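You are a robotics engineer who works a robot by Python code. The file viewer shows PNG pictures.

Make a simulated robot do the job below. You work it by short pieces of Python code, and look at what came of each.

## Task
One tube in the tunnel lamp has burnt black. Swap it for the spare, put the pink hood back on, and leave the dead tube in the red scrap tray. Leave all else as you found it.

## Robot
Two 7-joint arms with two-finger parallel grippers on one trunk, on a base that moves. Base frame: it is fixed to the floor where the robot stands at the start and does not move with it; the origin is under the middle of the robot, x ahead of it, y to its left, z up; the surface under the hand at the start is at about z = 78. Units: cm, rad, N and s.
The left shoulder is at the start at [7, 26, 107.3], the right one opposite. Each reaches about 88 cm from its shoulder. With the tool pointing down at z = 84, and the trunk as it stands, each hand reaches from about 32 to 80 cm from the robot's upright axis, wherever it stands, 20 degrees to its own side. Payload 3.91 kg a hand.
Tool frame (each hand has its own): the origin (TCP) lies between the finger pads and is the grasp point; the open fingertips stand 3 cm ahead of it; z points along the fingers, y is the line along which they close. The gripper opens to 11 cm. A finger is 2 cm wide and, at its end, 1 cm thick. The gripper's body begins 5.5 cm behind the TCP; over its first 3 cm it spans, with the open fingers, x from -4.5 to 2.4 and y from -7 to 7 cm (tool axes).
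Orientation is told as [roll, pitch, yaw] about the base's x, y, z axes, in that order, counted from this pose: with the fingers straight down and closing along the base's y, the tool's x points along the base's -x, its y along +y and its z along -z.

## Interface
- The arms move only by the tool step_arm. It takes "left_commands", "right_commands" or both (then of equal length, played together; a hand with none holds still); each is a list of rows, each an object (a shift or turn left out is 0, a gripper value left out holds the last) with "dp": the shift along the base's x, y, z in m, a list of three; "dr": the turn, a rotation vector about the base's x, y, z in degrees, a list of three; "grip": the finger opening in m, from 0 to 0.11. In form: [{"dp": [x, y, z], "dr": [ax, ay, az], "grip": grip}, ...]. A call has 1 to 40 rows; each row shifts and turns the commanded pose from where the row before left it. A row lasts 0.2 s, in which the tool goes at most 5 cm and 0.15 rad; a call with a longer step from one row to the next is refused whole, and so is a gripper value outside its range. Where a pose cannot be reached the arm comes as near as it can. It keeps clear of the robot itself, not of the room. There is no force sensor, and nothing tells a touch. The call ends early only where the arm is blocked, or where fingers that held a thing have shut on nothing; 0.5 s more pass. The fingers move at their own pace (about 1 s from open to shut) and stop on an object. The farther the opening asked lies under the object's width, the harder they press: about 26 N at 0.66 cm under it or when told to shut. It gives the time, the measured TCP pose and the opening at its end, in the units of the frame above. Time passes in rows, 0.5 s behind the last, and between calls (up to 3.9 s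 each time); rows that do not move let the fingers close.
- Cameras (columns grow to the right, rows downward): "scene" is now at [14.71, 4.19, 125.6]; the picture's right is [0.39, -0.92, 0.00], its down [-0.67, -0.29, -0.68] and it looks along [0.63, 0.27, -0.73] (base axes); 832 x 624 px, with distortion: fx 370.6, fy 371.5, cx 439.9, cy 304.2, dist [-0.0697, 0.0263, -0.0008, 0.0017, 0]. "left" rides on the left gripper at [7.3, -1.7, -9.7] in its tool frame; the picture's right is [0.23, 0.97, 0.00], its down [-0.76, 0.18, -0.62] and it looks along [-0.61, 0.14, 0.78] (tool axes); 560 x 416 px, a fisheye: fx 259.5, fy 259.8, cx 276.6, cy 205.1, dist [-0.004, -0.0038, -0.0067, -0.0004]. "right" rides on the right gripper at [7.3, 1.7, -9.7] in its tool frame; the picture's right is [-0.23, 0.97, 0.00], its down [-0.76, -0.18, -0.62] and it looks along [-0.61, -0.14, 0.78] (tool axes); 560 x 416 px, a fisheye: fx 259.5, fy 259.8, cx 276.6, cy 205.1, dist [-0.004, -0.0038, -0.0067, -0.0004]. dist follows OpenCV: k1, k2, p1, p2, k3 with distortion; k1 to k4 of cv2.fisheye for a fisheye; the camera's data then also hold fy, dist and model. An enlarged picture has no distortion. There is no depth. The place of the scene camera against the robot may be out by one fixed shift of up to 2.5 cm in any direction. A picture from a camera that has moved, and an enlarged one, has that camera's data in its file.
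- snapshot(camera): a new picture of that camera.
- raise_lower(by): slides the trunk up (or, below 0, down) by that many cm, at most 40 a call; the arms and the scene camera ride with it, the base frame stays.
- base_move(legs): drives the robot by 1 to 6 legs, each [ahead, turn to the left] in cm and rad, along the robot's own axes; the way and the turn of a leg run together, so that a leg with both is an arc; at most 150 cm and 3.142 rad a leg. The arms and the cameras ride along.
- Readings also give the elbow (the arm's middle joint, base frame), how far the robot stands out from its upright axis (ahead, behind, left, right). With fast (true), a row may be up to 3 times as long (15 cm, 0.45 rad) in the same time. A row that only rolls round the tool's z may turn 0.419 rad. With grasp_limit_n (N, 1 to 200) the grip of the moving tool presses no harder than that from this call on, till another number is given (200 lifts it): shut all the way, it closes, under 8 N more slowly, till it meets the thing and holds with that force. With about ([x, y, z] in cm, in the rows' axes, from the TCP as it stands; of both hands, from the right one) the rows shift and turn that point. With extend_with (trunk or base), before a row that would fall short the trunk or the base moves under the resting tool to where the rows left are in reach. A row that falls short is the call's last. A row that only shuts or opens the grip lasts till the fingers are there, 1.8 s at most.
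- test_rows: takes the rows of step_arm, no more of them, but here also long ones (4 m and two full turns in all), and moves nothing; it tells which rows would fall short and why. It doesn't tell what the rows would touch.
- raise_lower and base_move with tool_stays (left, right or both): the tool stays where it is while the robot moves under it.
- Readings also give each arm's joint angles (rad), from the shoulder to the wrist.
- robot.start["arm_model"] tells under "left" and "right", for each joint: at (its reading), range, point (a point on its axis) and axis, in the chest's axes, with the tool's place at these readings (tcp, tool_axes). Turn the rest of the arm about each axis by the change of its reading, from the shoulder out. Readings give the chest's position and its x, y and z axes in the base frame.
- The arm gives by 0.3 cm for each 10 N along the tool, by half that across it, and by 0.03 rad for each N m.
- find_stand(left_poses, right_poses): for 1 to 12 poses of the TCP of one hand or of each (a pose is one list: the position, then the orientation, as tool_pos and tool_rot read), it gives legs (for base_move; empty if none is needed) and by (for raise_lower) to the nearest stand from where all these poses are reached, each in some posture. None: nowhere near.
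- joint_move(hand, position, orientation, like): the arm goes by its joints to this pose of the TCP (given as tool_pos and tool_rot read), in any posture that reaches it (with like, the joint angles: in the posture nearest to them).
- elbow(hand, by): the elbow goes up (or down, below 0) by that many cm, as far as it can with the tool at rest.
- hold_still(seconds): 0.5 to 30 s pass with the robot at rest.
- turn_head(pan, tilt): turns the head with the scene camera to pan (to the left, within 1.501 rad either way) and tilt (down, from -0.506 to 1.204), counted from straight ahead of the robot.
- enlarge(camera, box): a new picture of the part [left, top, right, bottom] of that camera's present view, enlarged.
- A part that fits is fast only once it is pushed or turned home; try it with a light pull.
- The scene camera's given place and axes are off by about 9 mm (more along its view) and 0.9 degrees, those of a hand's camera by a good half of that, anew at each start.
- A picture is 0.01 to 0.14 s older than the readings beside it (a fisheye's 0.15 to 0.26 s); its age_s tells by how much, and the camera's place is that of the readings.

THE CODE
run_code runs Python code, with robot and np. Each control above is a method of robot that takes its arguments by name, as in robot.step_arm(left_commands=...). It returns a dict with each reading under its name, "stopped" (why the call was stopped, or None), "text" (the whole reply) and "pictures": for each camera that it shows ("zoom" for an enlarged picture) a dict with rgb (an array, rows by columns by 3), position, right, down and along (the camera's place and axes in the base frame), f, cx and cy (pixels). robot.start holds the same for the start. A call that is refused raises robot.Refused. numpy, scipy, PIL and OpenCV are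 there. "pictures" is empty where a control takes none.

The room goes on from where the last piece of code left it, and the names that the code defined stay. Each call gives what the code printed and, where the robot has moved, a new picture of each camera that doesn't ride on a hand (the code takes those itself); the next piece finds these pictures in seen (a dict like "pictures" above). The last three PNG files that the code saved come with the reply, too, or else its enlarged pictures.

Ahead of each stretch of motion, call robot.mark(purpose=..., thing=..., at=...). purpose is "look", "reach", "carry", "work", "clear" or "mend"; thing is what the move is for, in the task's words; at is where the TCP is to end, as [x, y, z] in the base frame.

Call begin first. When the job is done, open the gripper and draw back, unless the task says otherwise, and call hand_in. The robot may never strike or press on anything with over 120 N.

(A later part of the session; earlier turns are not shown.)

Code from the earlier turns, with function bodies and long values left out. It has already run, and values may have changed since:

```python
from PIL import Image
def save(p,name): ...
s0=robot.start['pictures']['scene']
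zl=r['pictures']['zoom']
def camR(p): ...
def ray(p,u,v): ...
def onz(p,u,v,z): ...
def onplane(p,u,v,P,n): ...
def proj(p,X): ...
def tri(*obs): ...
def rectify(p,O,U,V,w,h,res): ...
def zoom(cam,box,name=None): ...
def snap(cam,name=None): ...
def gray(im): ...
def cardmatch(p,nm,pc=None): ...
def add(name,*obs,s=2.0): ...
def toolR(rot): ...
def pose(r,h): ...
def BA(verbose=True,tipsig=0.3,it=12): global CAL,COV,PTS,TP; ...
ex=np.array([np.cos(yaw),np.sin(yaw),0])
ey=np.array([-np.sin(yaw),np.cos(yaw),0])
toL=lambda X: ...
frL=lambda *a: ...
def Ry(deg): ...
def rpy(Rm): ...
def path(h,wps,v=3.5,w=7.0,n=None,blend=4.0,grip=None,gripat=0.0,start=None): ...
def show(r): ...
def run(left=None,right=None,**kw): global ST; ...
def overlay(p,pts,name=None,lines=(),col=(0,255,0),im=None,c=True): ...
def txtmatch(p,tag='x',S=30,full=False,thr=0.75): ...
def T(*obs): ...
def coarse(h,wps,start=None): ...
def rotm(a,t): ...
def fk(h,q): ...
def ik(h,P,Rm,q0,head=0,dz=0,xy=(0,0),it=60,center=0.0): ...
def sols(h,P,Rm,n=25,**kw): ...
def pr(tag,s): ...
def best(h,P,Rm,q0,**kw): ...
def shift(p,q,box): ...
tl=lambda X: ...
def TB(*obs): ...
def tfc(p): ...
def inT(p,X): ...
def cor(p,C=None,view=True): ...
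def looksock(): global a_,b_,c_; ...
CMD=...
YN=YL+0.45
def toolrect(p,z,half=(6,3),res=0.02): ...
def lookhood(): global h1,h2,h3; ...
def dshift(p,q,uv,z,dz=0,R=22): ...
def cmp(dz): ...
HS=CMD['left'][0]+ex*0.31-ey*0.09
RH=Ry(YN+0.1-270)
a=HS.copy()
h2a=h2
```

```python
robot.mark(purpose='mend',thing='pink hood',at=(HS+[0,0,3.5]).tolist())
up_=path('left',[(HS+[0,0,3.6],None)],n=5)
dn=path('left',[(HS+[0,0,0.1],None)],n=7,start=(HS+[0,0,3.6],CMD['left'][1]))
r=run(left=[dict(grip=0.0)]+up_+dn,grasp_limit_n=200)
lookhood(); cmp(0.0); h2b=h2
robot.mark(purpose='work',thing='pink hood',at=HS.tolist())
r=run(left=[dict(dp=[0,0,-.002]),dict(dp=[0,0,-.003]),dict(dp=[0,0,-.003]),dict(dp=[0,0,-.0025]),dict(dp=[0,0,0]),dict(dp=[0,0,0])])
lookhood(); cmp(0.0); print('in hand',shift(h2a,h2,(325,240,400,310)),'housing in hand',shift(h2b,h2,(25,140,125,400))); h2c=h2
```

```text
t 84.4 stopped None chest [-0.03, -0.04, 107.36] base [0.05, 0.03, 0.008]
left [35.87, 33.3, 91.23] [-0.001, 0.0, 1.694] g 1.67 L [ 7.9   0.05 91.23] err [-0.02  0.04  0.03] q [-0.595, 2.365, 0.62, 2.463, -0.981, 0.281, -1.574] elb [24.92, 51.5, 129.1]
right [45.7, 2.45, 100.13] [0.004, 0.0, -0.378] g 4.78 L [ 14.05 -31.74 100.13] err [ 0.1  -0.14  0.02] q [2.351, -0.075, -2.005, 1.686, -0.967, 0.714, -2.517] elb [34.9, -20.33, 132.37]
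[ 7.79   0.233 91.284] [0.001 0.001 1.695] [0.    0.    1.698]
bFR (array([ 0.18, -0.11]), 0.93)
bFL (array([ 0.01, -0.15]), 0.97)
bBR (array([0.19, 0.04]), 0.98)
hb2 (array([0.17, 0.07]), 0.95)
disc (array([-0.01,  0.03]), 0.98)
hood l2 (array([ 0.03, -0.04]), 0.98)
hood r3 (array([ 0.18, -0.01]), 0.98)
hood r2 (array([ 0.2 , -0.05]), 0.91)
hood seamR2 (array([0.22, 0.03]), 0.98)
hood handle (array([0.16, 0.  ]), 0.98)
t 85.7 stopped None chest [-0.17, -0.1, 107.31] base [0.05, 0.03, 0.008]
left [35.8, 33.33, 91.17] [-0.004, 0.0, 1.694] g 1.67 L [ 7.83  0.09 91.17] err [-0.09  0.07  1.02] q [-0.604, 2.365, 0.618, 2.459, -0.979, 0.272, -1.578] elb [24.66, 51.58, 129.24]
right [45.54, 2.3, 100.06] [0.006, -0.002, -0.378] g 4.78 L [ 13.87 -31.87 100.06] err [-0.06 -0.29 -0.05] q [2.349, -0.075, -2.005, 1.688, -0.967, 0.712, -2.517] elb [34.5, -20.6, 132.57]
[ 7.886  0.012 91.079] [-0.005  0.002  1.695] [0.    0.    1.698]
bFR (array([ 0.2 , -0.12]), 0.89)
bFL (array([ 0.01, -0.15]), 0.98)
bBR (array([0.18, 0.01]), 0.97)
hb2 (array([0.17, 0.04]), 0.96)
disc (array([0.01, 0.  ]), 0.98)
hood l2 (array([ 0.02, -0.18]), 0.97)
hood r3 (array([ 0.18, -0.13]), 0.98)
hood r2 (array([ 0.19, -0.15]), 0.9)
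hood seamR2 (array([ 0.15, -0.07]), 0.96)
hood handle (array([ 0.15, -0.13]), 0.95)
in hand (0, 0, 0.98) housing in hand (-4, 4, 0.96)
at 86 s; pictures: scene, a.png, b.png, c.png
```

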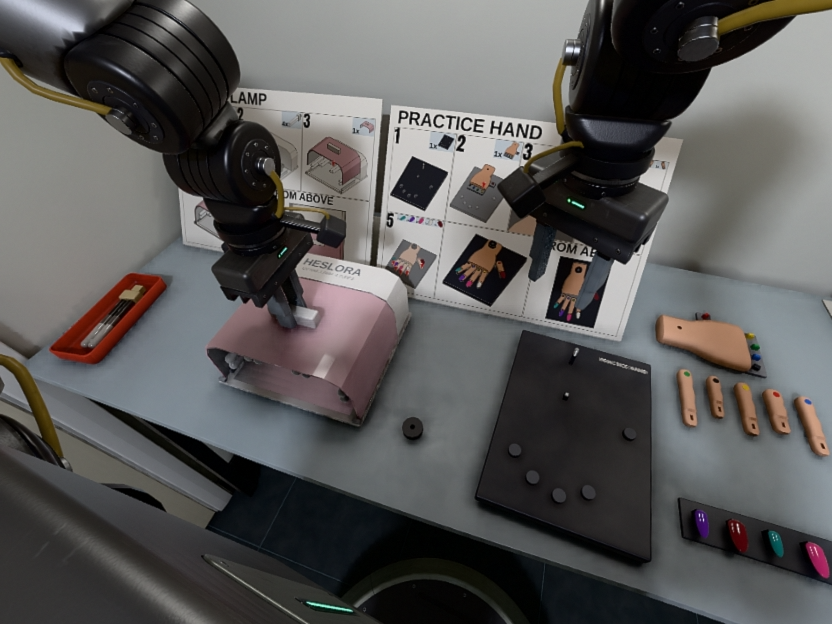

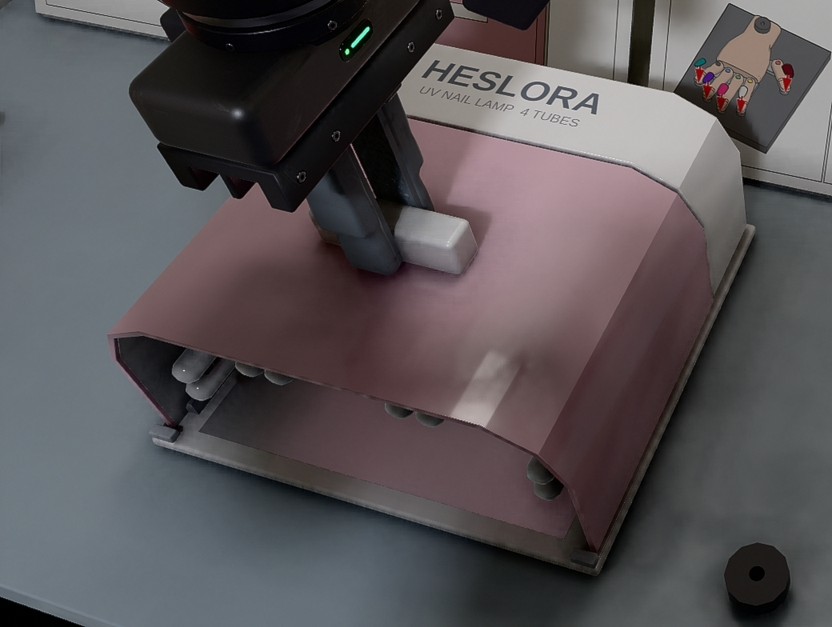

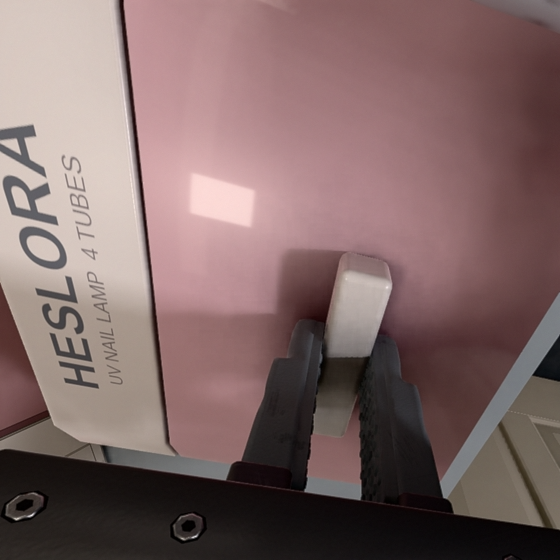

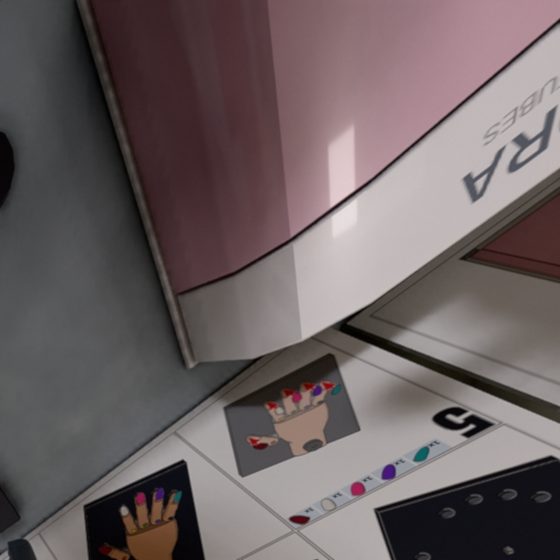

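```python
robot.mark(purpose='work',thing='pink hood',at=(HS+[0,0,0.5]).tolist())
r=run(left=[dict(dp=[0,0,.004]),dict(dp=[0,0,.003]),dict(dp=[0,0,.0015]),dict(grip=0.022)])
r=run(left=[dict(grip=0.0),dict(dp=[0,0,0]),dict(dp=[0,0,0])],grasp_limit_n=1)
h2d=zoom('left',[110,20,390,300]); g1=zoom('left',[220,140,330,250])
print('fingers vs full squeeze',shift(h2c,h2d,(260,350,315,440)),shift(h2c,h2d,(375,370,430,460)))
save(g1,'a.png')
```

```text
t 87.0 stopped None chest [-0.01, 0.07, 107.15] base [0.05, 0.03, 0.008]
left [35.83, 33.37, 91.15] [-0.004, 0.0, 1.694] g 2.16 L [ 7.87  0.12 91.15] err [-0.06  0.11  0.15] q [-0.6, 2.368, 0.618, 2.461, -0.977, 0.274, -1.574] elb [24.46, 51.55, 129.52]
right [45.57, 2.34, 100.05] [0.004, -0.002, -0.379] g 4.78 L [ 13.91 -31.84 100.05] err [-0.03 -0.25 -0.06] q [2.351, -0.075, -2.005, 1.686, -0.967, 0.714, -2.517] elb [35.15, -20.29, 132.8]
t 88.5 stopped None chest [-0.0, 0.07, 107.16] base [0.05, 0.03, 0.008]
left [35.83, 33.43, 91.14] [-0.003, 0.0, 1.694] g 1.68 L [ 7.87  0.18 91.14] err [-0.06  0.17  0.14] q [-0.6, 2.367, 0.618, 2.461, -0.977, 0.276, -1.576] elb [24.46, 51.55, 129.52]
right [45.57, 2.34, 100.02] [0.004, 0.0, -0.378] g 4.78 L [ 13.91 -31.84 100.02] err [-0.03 -0.25 -0.09] q [2.351, -0.075, -2.005, 1.686, -0.967, 0.714, -2.517] elb [35.15, -20.29, 132.8]
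fingers vs full squeeze (-1, 1, 0.99) (1, 1, 0.95)
at 89 s; pictures: scene, a.png
```

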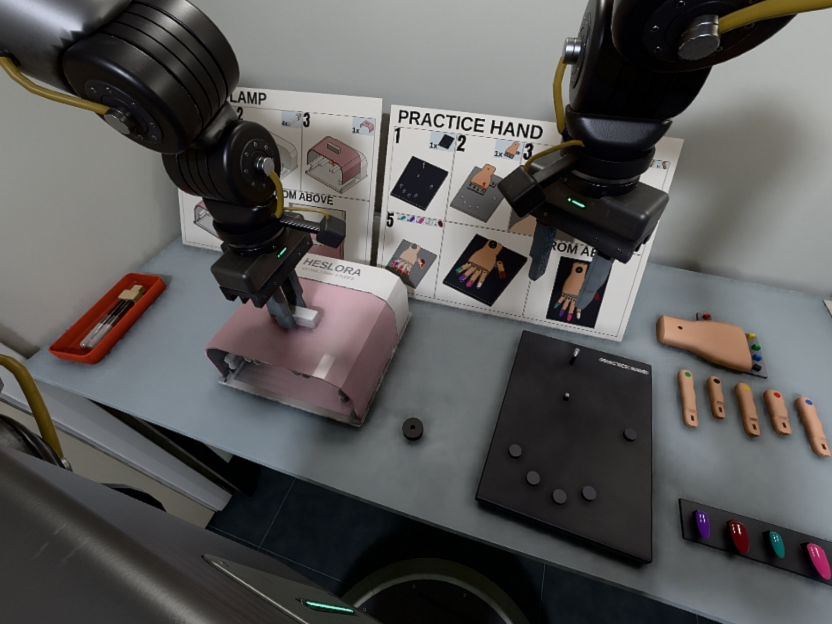

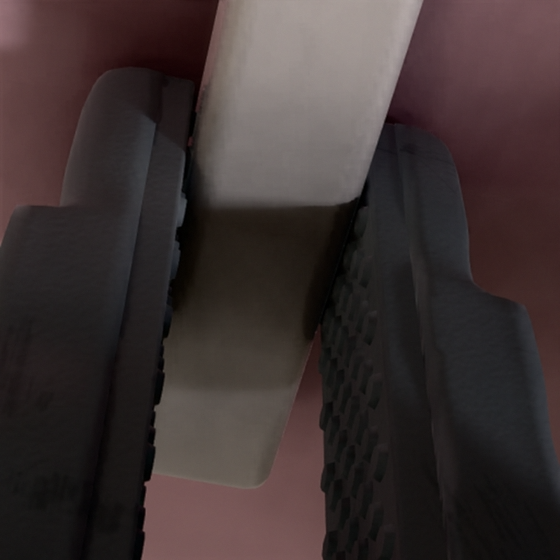

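```python
r=run(left=[dict(dp=[0,0,.0011])]*4)
lookhood(); cmp(0.0); print('in hand',shift(h2d,h2,(325,240,400,310)),shift(h2d,h2,(312,415,360,445)),'housing',shift(h2d,h2,(25,140,125,400)))
```

```text
t 89.7 stopped None chest [0.01, 0.09, 107.16] base [0.05, 0.03, 0.008]
left [35.89, 33.3, 91.48] [-0.003, 0.0, 1.694] g 1.68 L [ 7.92  0.04 91.48] err [0.   0.04 0.04] q [-0.588, 2.368, 0.62, 2.461, -0.979, 0.288, -1.574] elb [24.67, 51.14, 129.57]
right [45.59, 2.36, 100.01] [0.004, 0.0, -0.378] g 4.78 L [ 13.93 -31.82 100.01] err [-0.01 -0.23 -0.1 ] q [2.351, -0.075, -2.005, 1.686, -0.967, 0.714, -2.517] elb [35.15, -20.29, 132.8]
[ 7.851 -0.024 91.364] [-0.003  0.002  1.694] [0.    0.    1.698]
bFR (array([ 0.18, -0.11]), 0.89)
bFL (array([-0.  , -0.11]), 0.96)
bBR (array([0.19, 0.04]), 0.98)
hb2 (array([0.17, 0.06]), 0.96)
disc (array([-0.01,  0.03]), 0.99)
hood l2 (array([0.19, 0.15]), 0.98)
hood r3 (array([0.34, 0.04]), 0.97)
hood r2 (array([ 0.34, -0.07]), 0.93)
hood seamR2 (array([0.42, 0.02]), 0.65)
hood handle (array([0.36, 0.07]), 0.96)
in hand (0, 0, 1.0) (0, 0, 1.0) housing (6, -1, 0.89)
at 90 s; pictures: scene, a.png, b.png, c.png
```

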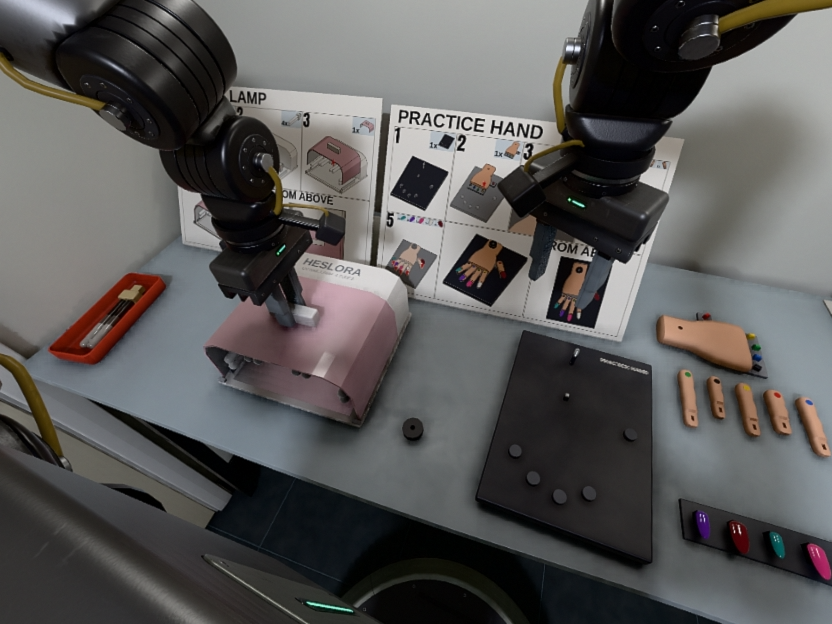

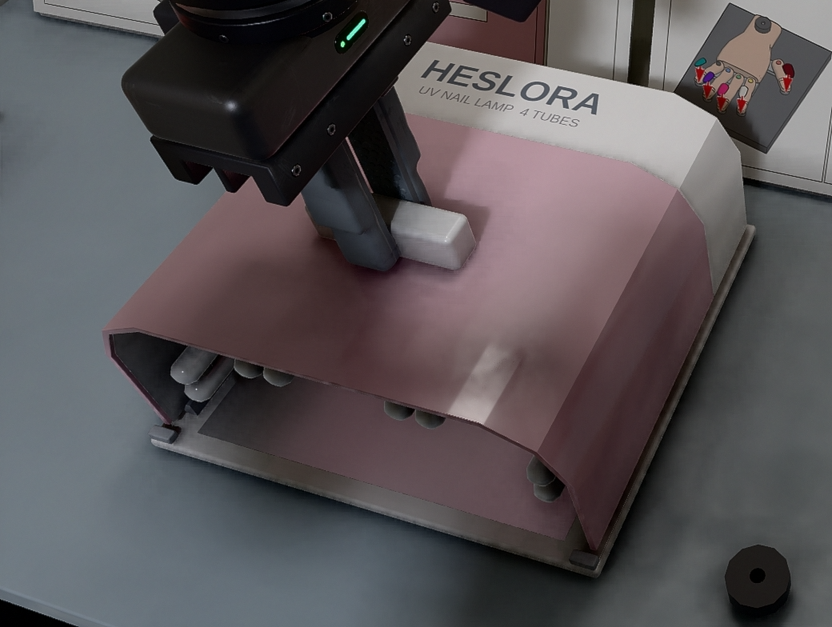

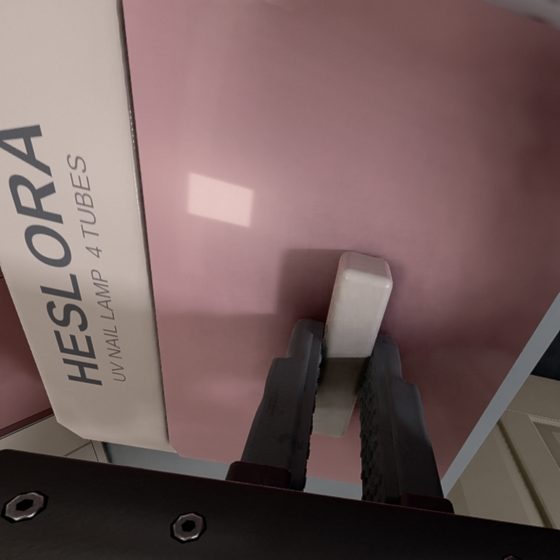

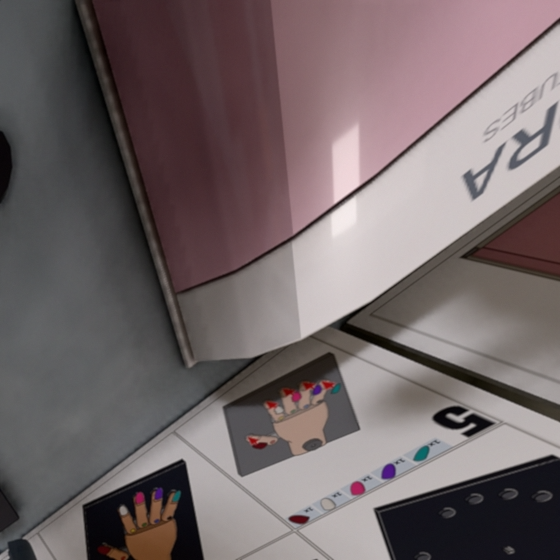

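```python
robot.mark(purpose='mend',thing='pink hood',at=(HS+[0,0,4.5]).tolist())
top=HS+[0,0,4.6]-ex*0.2; HF=HS-ex*0.08
up_=path('left',[(top,None)],n=5)
dn=path('left',[(HF+[0,0,1.2],None),(HF+[0,0,0.02],None)],n=8,start=(top,CMD['left'][1]),blend=0.3)
r=run(left=[dict(grip=0.0)]+up_+dn,grasp_limit_n=200)
lookhood(); cmp(0.0); h2b=h2; s1=zoom('left',[130,120,230,220])
```

```text
t 92.8 stopped None chest [-0.05, 0.05, 107.4] base [0.05, 0.03, 0.008]
left [35.69, 33.27, 91.15] [-0.003, 0.0, 1.694] g 1.65 L [ 7.72  0.04 91.15] err [-0.12  0.01  0.03] q [-0.6, 2.363, 0.627, 2.47, -0.983, 0.274, -1.567] elb [24.76, 51.44, 129.08]
right [45.59, 2.35, 100.0] [0.004, 0.0, -0.378] g 4.78 L [ 13.93 -31.83 100.  ] err [-0.01 -0.24 -0.11] q [2.349, -0.075, -2.005, 1.688, -0.967, 0.712, -2.517] elb [35.15, -20.29, 132.8]
[ 7.715 -0.003 91.146] [-0.     0.002  1.693] [0.    0.    1.698]
bFR (array([ 0.17, -0.12]), 0.86)
bFL (array([-0.  , -0.14]), 0.94)
bBR (array([0.19, 0.03]), 0.99)
hb2 (array([0.18, 0.06]), 0.96)
disc (array([0.02, 0.03]), 0.97)
hood l2 (array([-0.1 , -0.12]), 0.98)
hood r3 (array([ 0.03, -0.12]), 0.98)
hood r2 (array([ 0.05, -0.17]), 0.9)
hood seamR2 (array([ 0.11, -0.02]), 0.97)
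hood handle (array([ 0.03, -0.11]), 0.98)
at 93 s; pictures: scene, a.png, b.png, c.png
```

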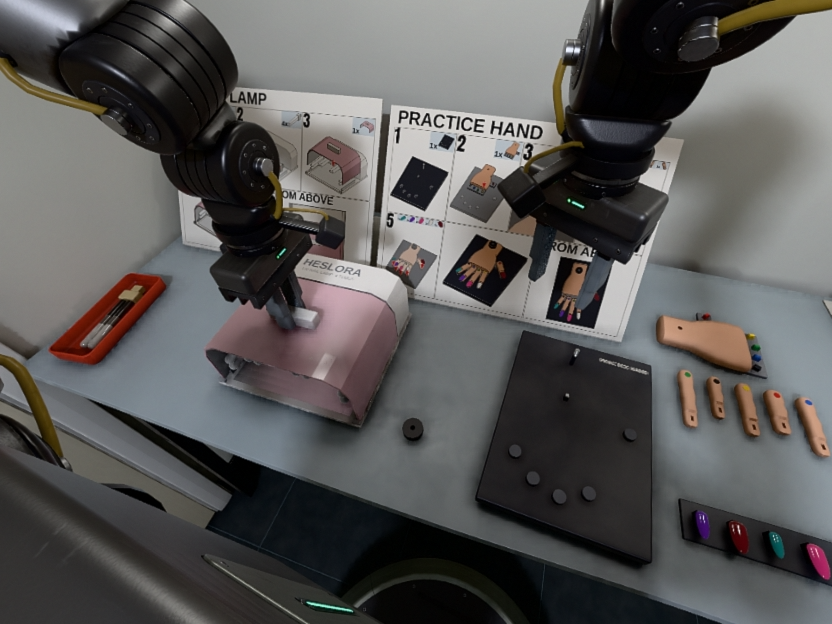

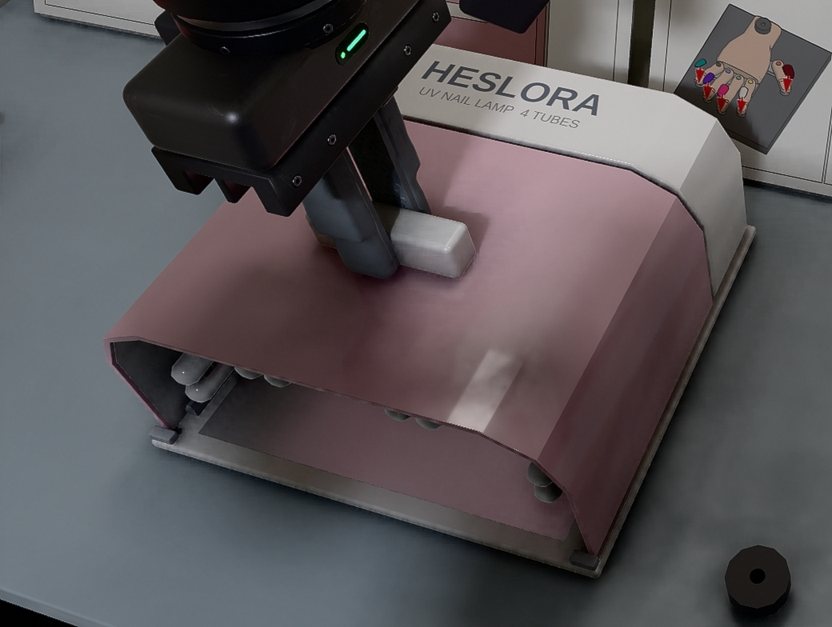

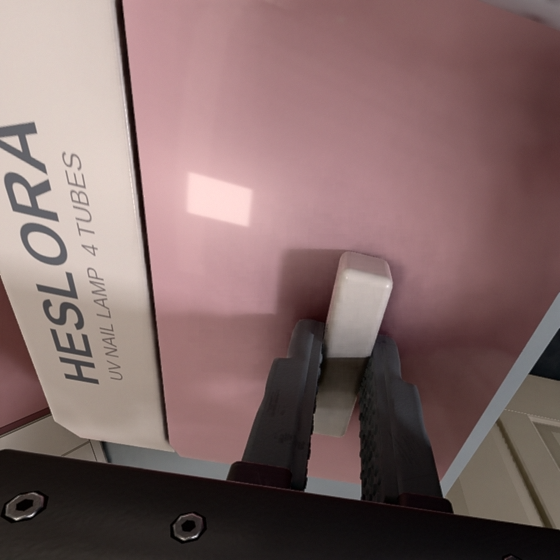

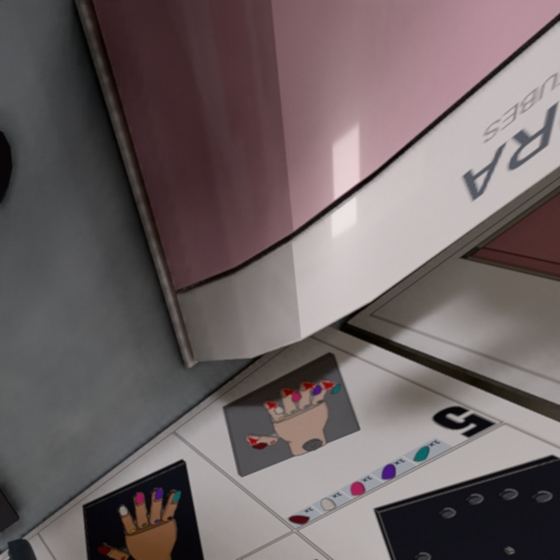

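```python
robot.mark(purpose='work',thing='pink hood',at=HS.tolist())
r=run(left=[dict(dp=[0,0,-.002]),dict(dp=[0,0,-.003]),dict(dp=[0,0,-.003]),dict(dp=[0,0,-.002]),dict(dp=[0,0,0]),dict(dp=[0,0,0])])
lookhood(); cmp(0.0); s2=zoom('left',[130,120,230,220])
Image.fromarray(np.hstack([np.asarray(p['rgb']).astype(np.uint8) for p in (s1,s2)])).save('b.png')
```

```text
t 94.1 stopped None chest [-0.13, -0.03, 107.4] base [0.05, 0.03, 0.008]
left [35.72, 33.3, 91.12] [-0.004, 0.0, 1.694] g 1.65 L [ 7.75  0.06 91.12] err [-0.09  0.04  1.  ] q [-0.607, 2.363, 0.623, 2.463, -0.981, 0.269, -1.574] elb [24.92, 51.18, 129.0]
right [45.54, 2.28, 100.03] [0.006, -0.002, -0.378] g 4.78 L [ 13.87 -31.89 100.03] err [-0.06 -0.31 -0.08] q [2.349, -0.075, -2.005, 1.688, -0.967, 0.71, -2.515] elb [35.15, -20.29, 132.8]
[ 7.779  0.095 91.161] [-0.003  0.001  1.694] [0.    0.    1.698]
bFR (array([ 0.16, -0.12]), 0.84)
bFL (array([ 0.01, -0.1 ]), 0.96)
bBR (array([0.15, 0.05]), 0.97)
hb2 (array([0.16, 0.05]), 0.96)
disc (array([0.01, 0.01]), 0.98)
hood l2 (array([-0.11, -0.21]), 0.99)
hood r3 (array([ 0.03, -0.17]), 0.98)
hood r2 (array([ 0.04, -0.19]), 0.85)
hood seamR2 (array([ 0.08, -0.08]), 0.96)
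hood handle (array([-0.02, -0.19]), 0.97)
at 94 s; pictures: scene, a.png, c.png, b.png
```

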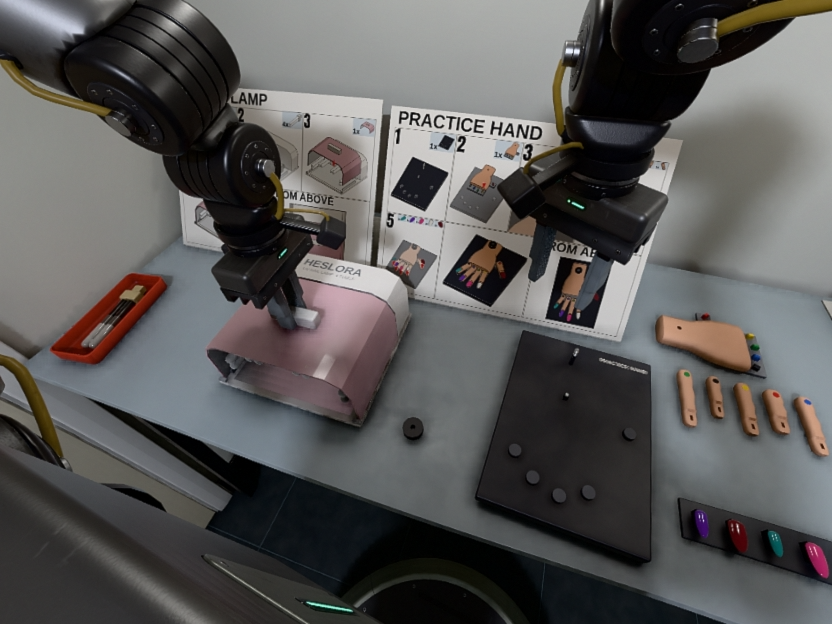

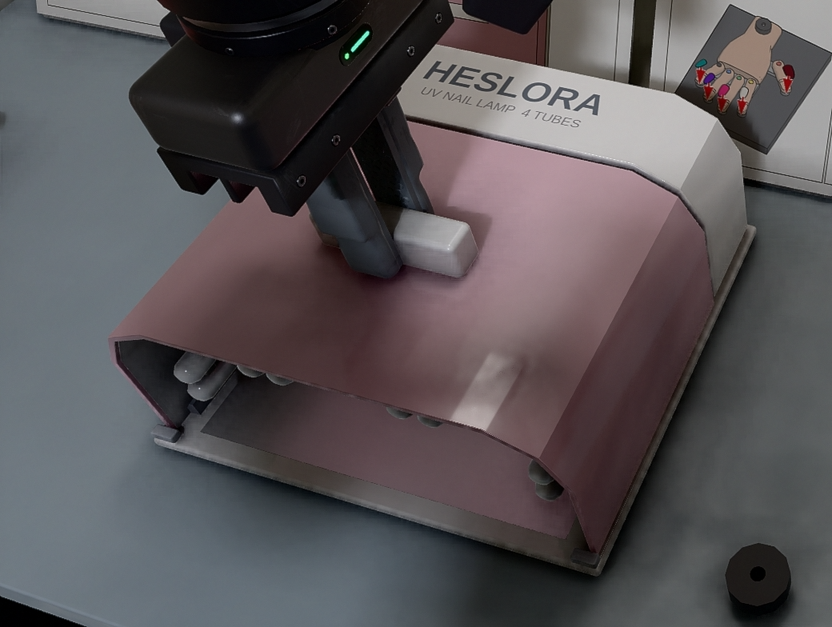

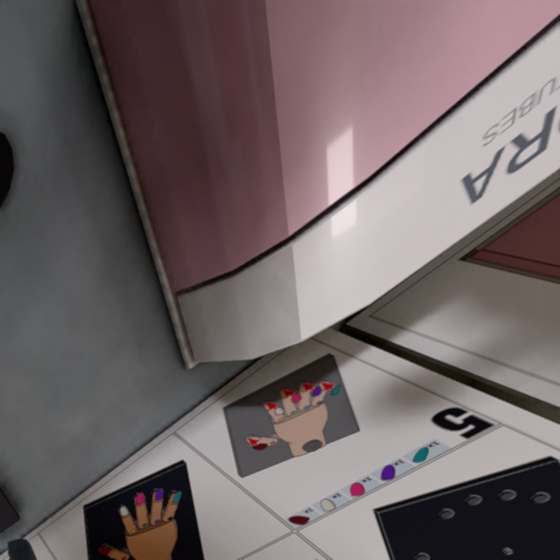

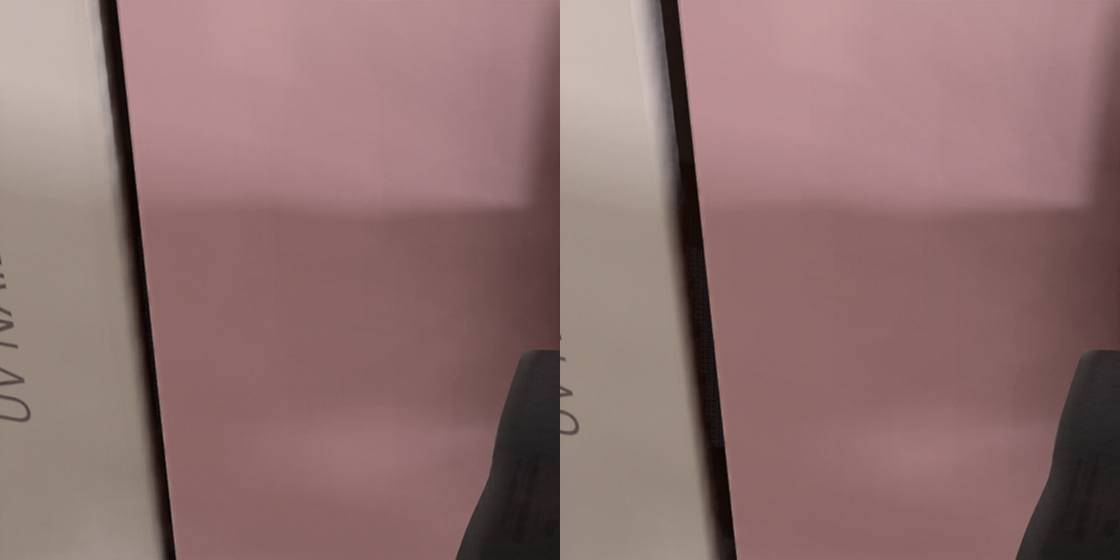

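```python
robot.mark(purpose='work',thing='pink hood',at=(HS+ex*0.08).tolist())
r=run(left=[dict(dp=(ex*0.0009+[0,0,.001]).tolist()),dict(dp=(ex*0.0009+[0,0,.002]).tolist()),dict(dp=[0,0,.003]),dict(dp=[0,0,.0022])])
lookhood(); cmp(0.0)
```

```text
t 95.2 stopped None chest [-0.01, 0.16, 107.41] base [0.05, 0.03, 0.008]
left [35.89, 33.29, 91.18] [-0.003, 0.0, 1.694] g 1.65 L [ 7.92  0.03 91.18] err [-0.1   0.01  0.24] q [-0.604, 2.367, 0.623, 2.461, -0.981, 0.274, -1.573] elb [25.06, 50.95, 129.3]
right [45.57, 2.3, 100.18] [0.004, -0.002, -0.379] g 4.78 L [ 13.9  -31.88 100.18] err [-0.03 -0.29  0.07] q [2.351, -0.075, -2.005, 1.686, -0.967, 0.714, -2.517] elb [35.15, -20.29, 132.8]
[ 7.807  0.17  91.054] [-0.001  0.     1.695] [0.    0.    1.698]
bFR (array([ 0.21, -0.13]), 0.87)
bFL (array([ 0.02, -0.1 ]), 0.97)
bBR (array([0.16, 0.04]), 0.99)
hb2 (array([0.16, 0.02]), 0.96)
disc (array([0.01, 0.01]), 0.98)
hood l2 (array([ 0.07, -0.21]), 0.98)
hood r3 (array([ 0.2 , -0.17]), 0.99)
hood r2 (array([ 0.21, -0.19]), 0.87)
hood seamR2 (array([ 0.22, -0.05]), 0.88)
hood handle (array([ 0.18, -0.14]), 0.97)
at 95 s; pictures: scene, a.png, b.png, c.png
```

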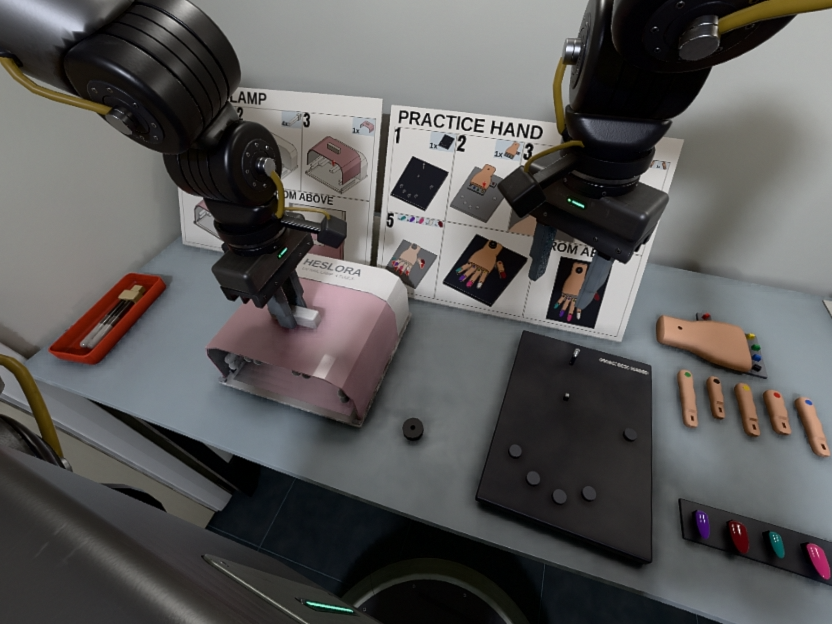

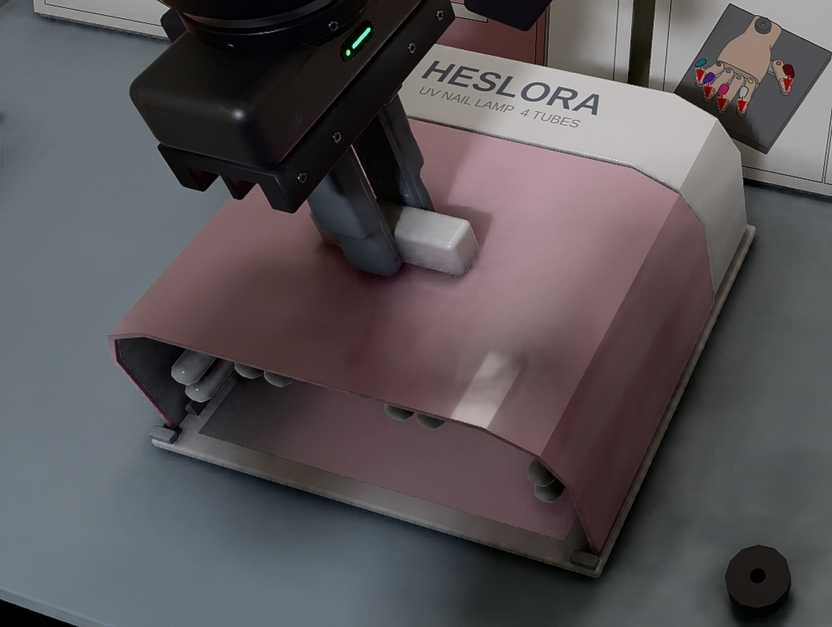

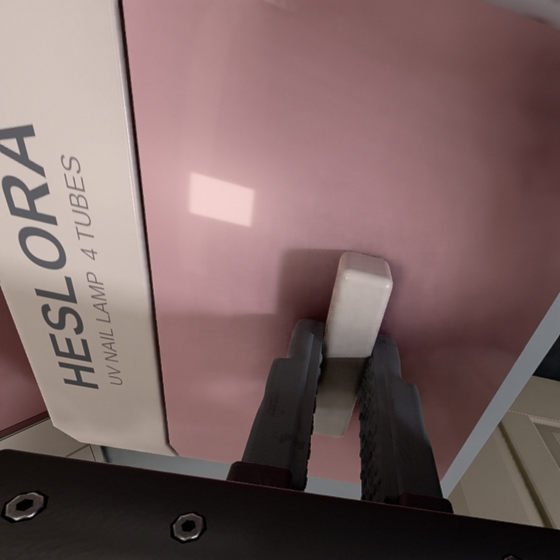

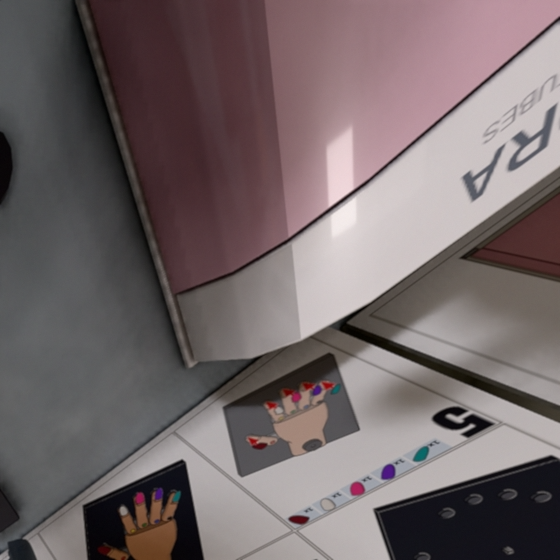

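```python
END=np.array([39.,41,107])
robot.mark(purpose='clear',thing='pink hood',at=END.tolist())
r=run(left=[dict(grip=0.045)]+path('left',[(CMD['left'][0]+[0,0,8],None),(END,None)],v=3,blend=3,grip=7,gripat=0.3))
lookhood(); cmp(0.0)
for n,uv in (('spare tip',(404,416)),('neighbour tip',(254,376))): print(n,dshift(zl,h1,uv,85.5,R=28))
zoom('scene',[10,230,230,395],'b.png')
SE=snap('scene')
TV=(np.array([85,85,78.8]),np.array([0,-1.,0]),np.array([-1.,0,0]),135,72,0.12)
Image.fromarray(np.vstack([rectify(cor(p),*TV)[0] for p in (s0,SE)])).save('c.png')
```

```text
t 98.1 stopped None chest [0.0, 0.13, 107.42] base [0.05, 0.03, 0.008]
left [38.99, 41.02, 107.1] [-0.003, 0.002, 1.694] g 6.96 L [ 11.9    7.35 107.1 ] err [-0.01  0.02  0.1 ] q [-0.225, 2.379, 0.517, 2.063, -1.272, 0.756, -2.1] elb [15.92, 51.03, 134.55]
right [45.58, 2.29, 100.16] [0.004, 0.0, -0.378] g 4.78 L [ 13.91 -31.89 100.16] err [-0.02 -0.3   0.05] q [2.351, -0.075, -2.005, 1.686, -0.967, 0.712, -2.517] elb [35.15, -20.29, 132.8]
[ 11.786   7.17  107.022] [-0.002  0.002  1.695] [0.    0.    1.698]
bFR (array([ 0.21, -0.14]), 0.87)
bFL (array([ 0.02, -0.11]), 0.97)
bBR (array([0.16, 0.03]), 0.98)
hb2 (array([0.17, 0.01]), 0.96)
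disc (array([ 0.02, -0.01]), 0.97)
hood l2 (array([ 0.07, -0.22]), 0.94)
hood r3 (array([ 0.21, -0.19]), 0.99)
hood r2 (array([ 0.22, -0.2 ]), 0.9)
hood seamR2 (array([ 0.23, -0.06]), 0.89)
hood handle (array([ 0.19, -0.15]), 0.98)
spare tip (array([ 0.2 , -0.16]), 0.97)
neighbour tip (array([ 0.11, -0.09]), 0.95)
at 98 s; pictures: scene, a.png, b.png, c.png
```

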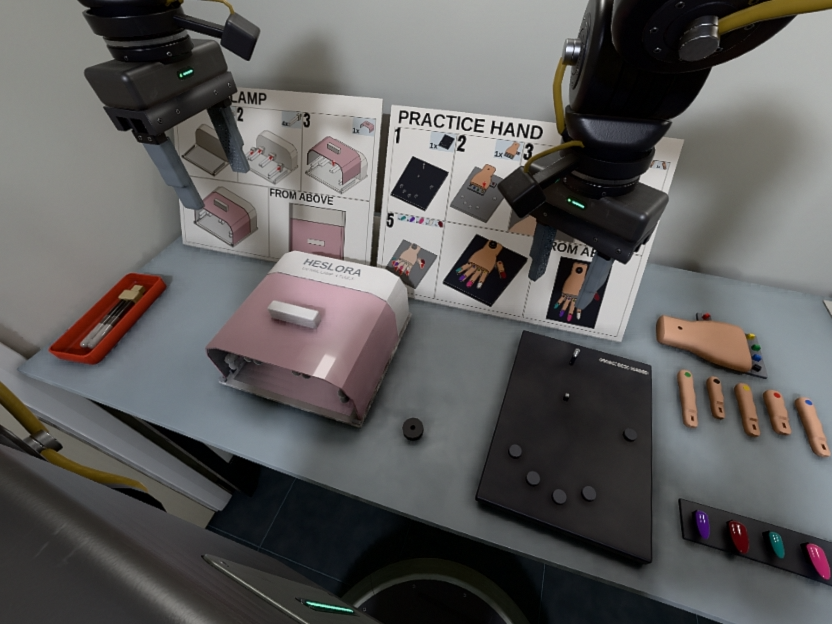

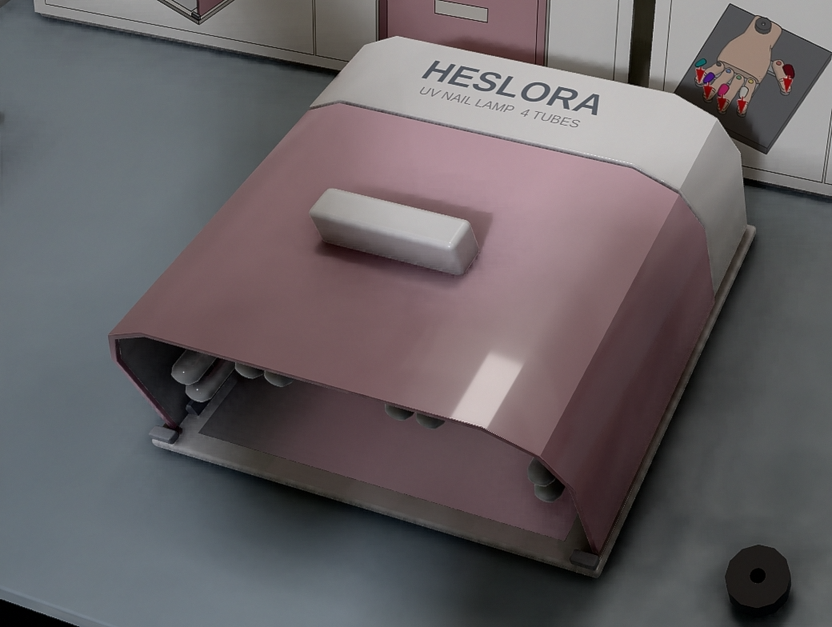

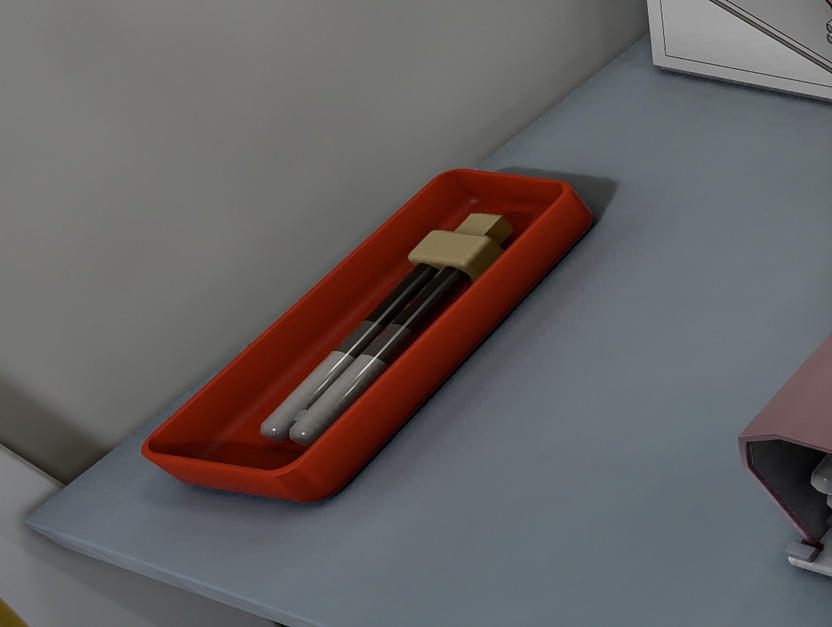

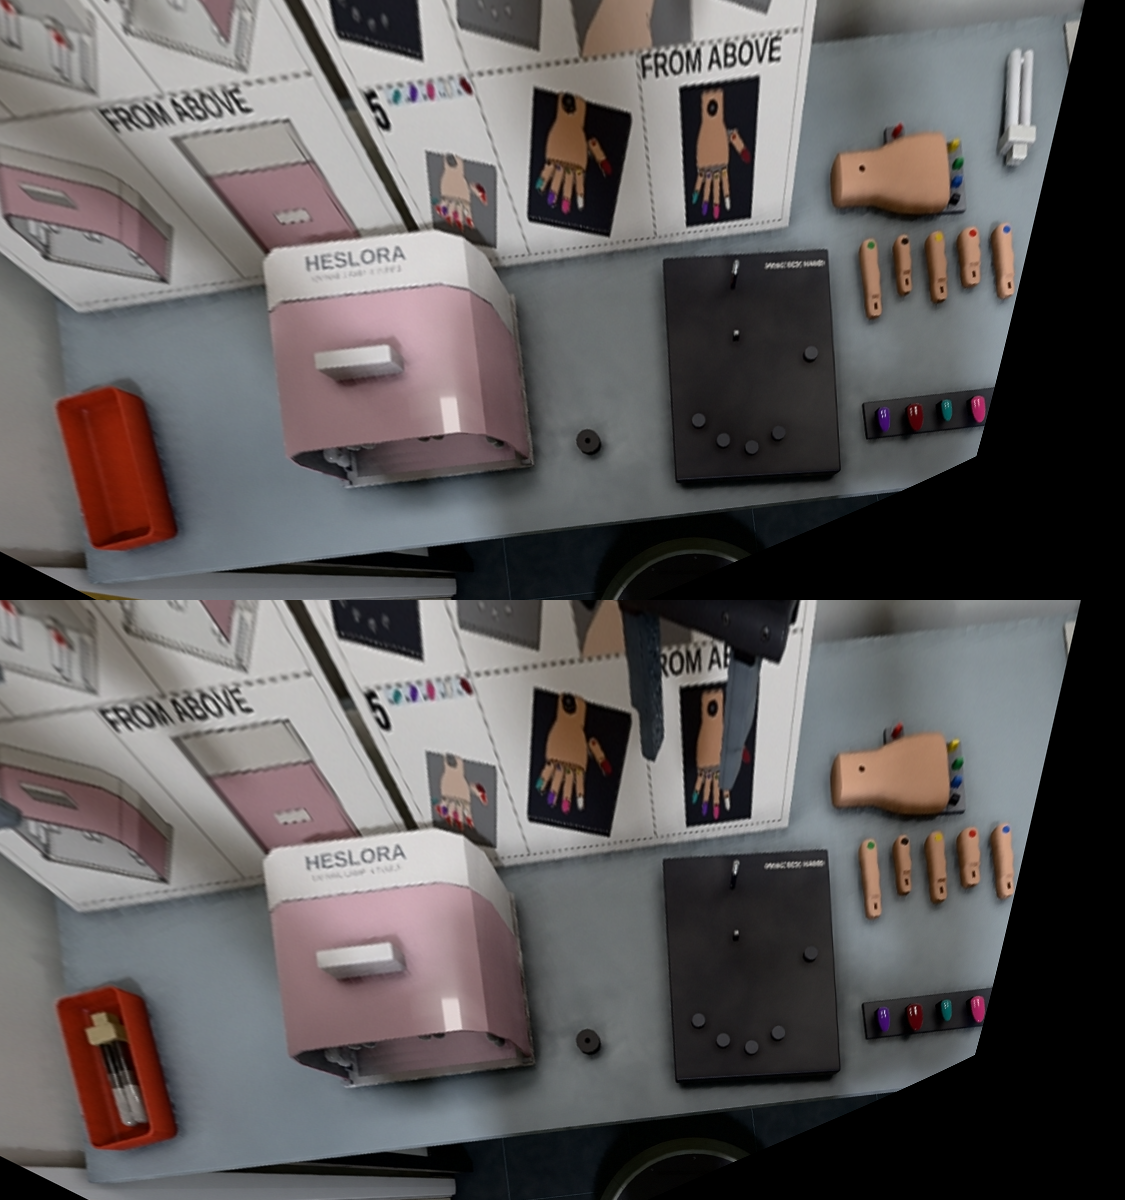

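Request:
hand_in()

```text
Handed in.
```

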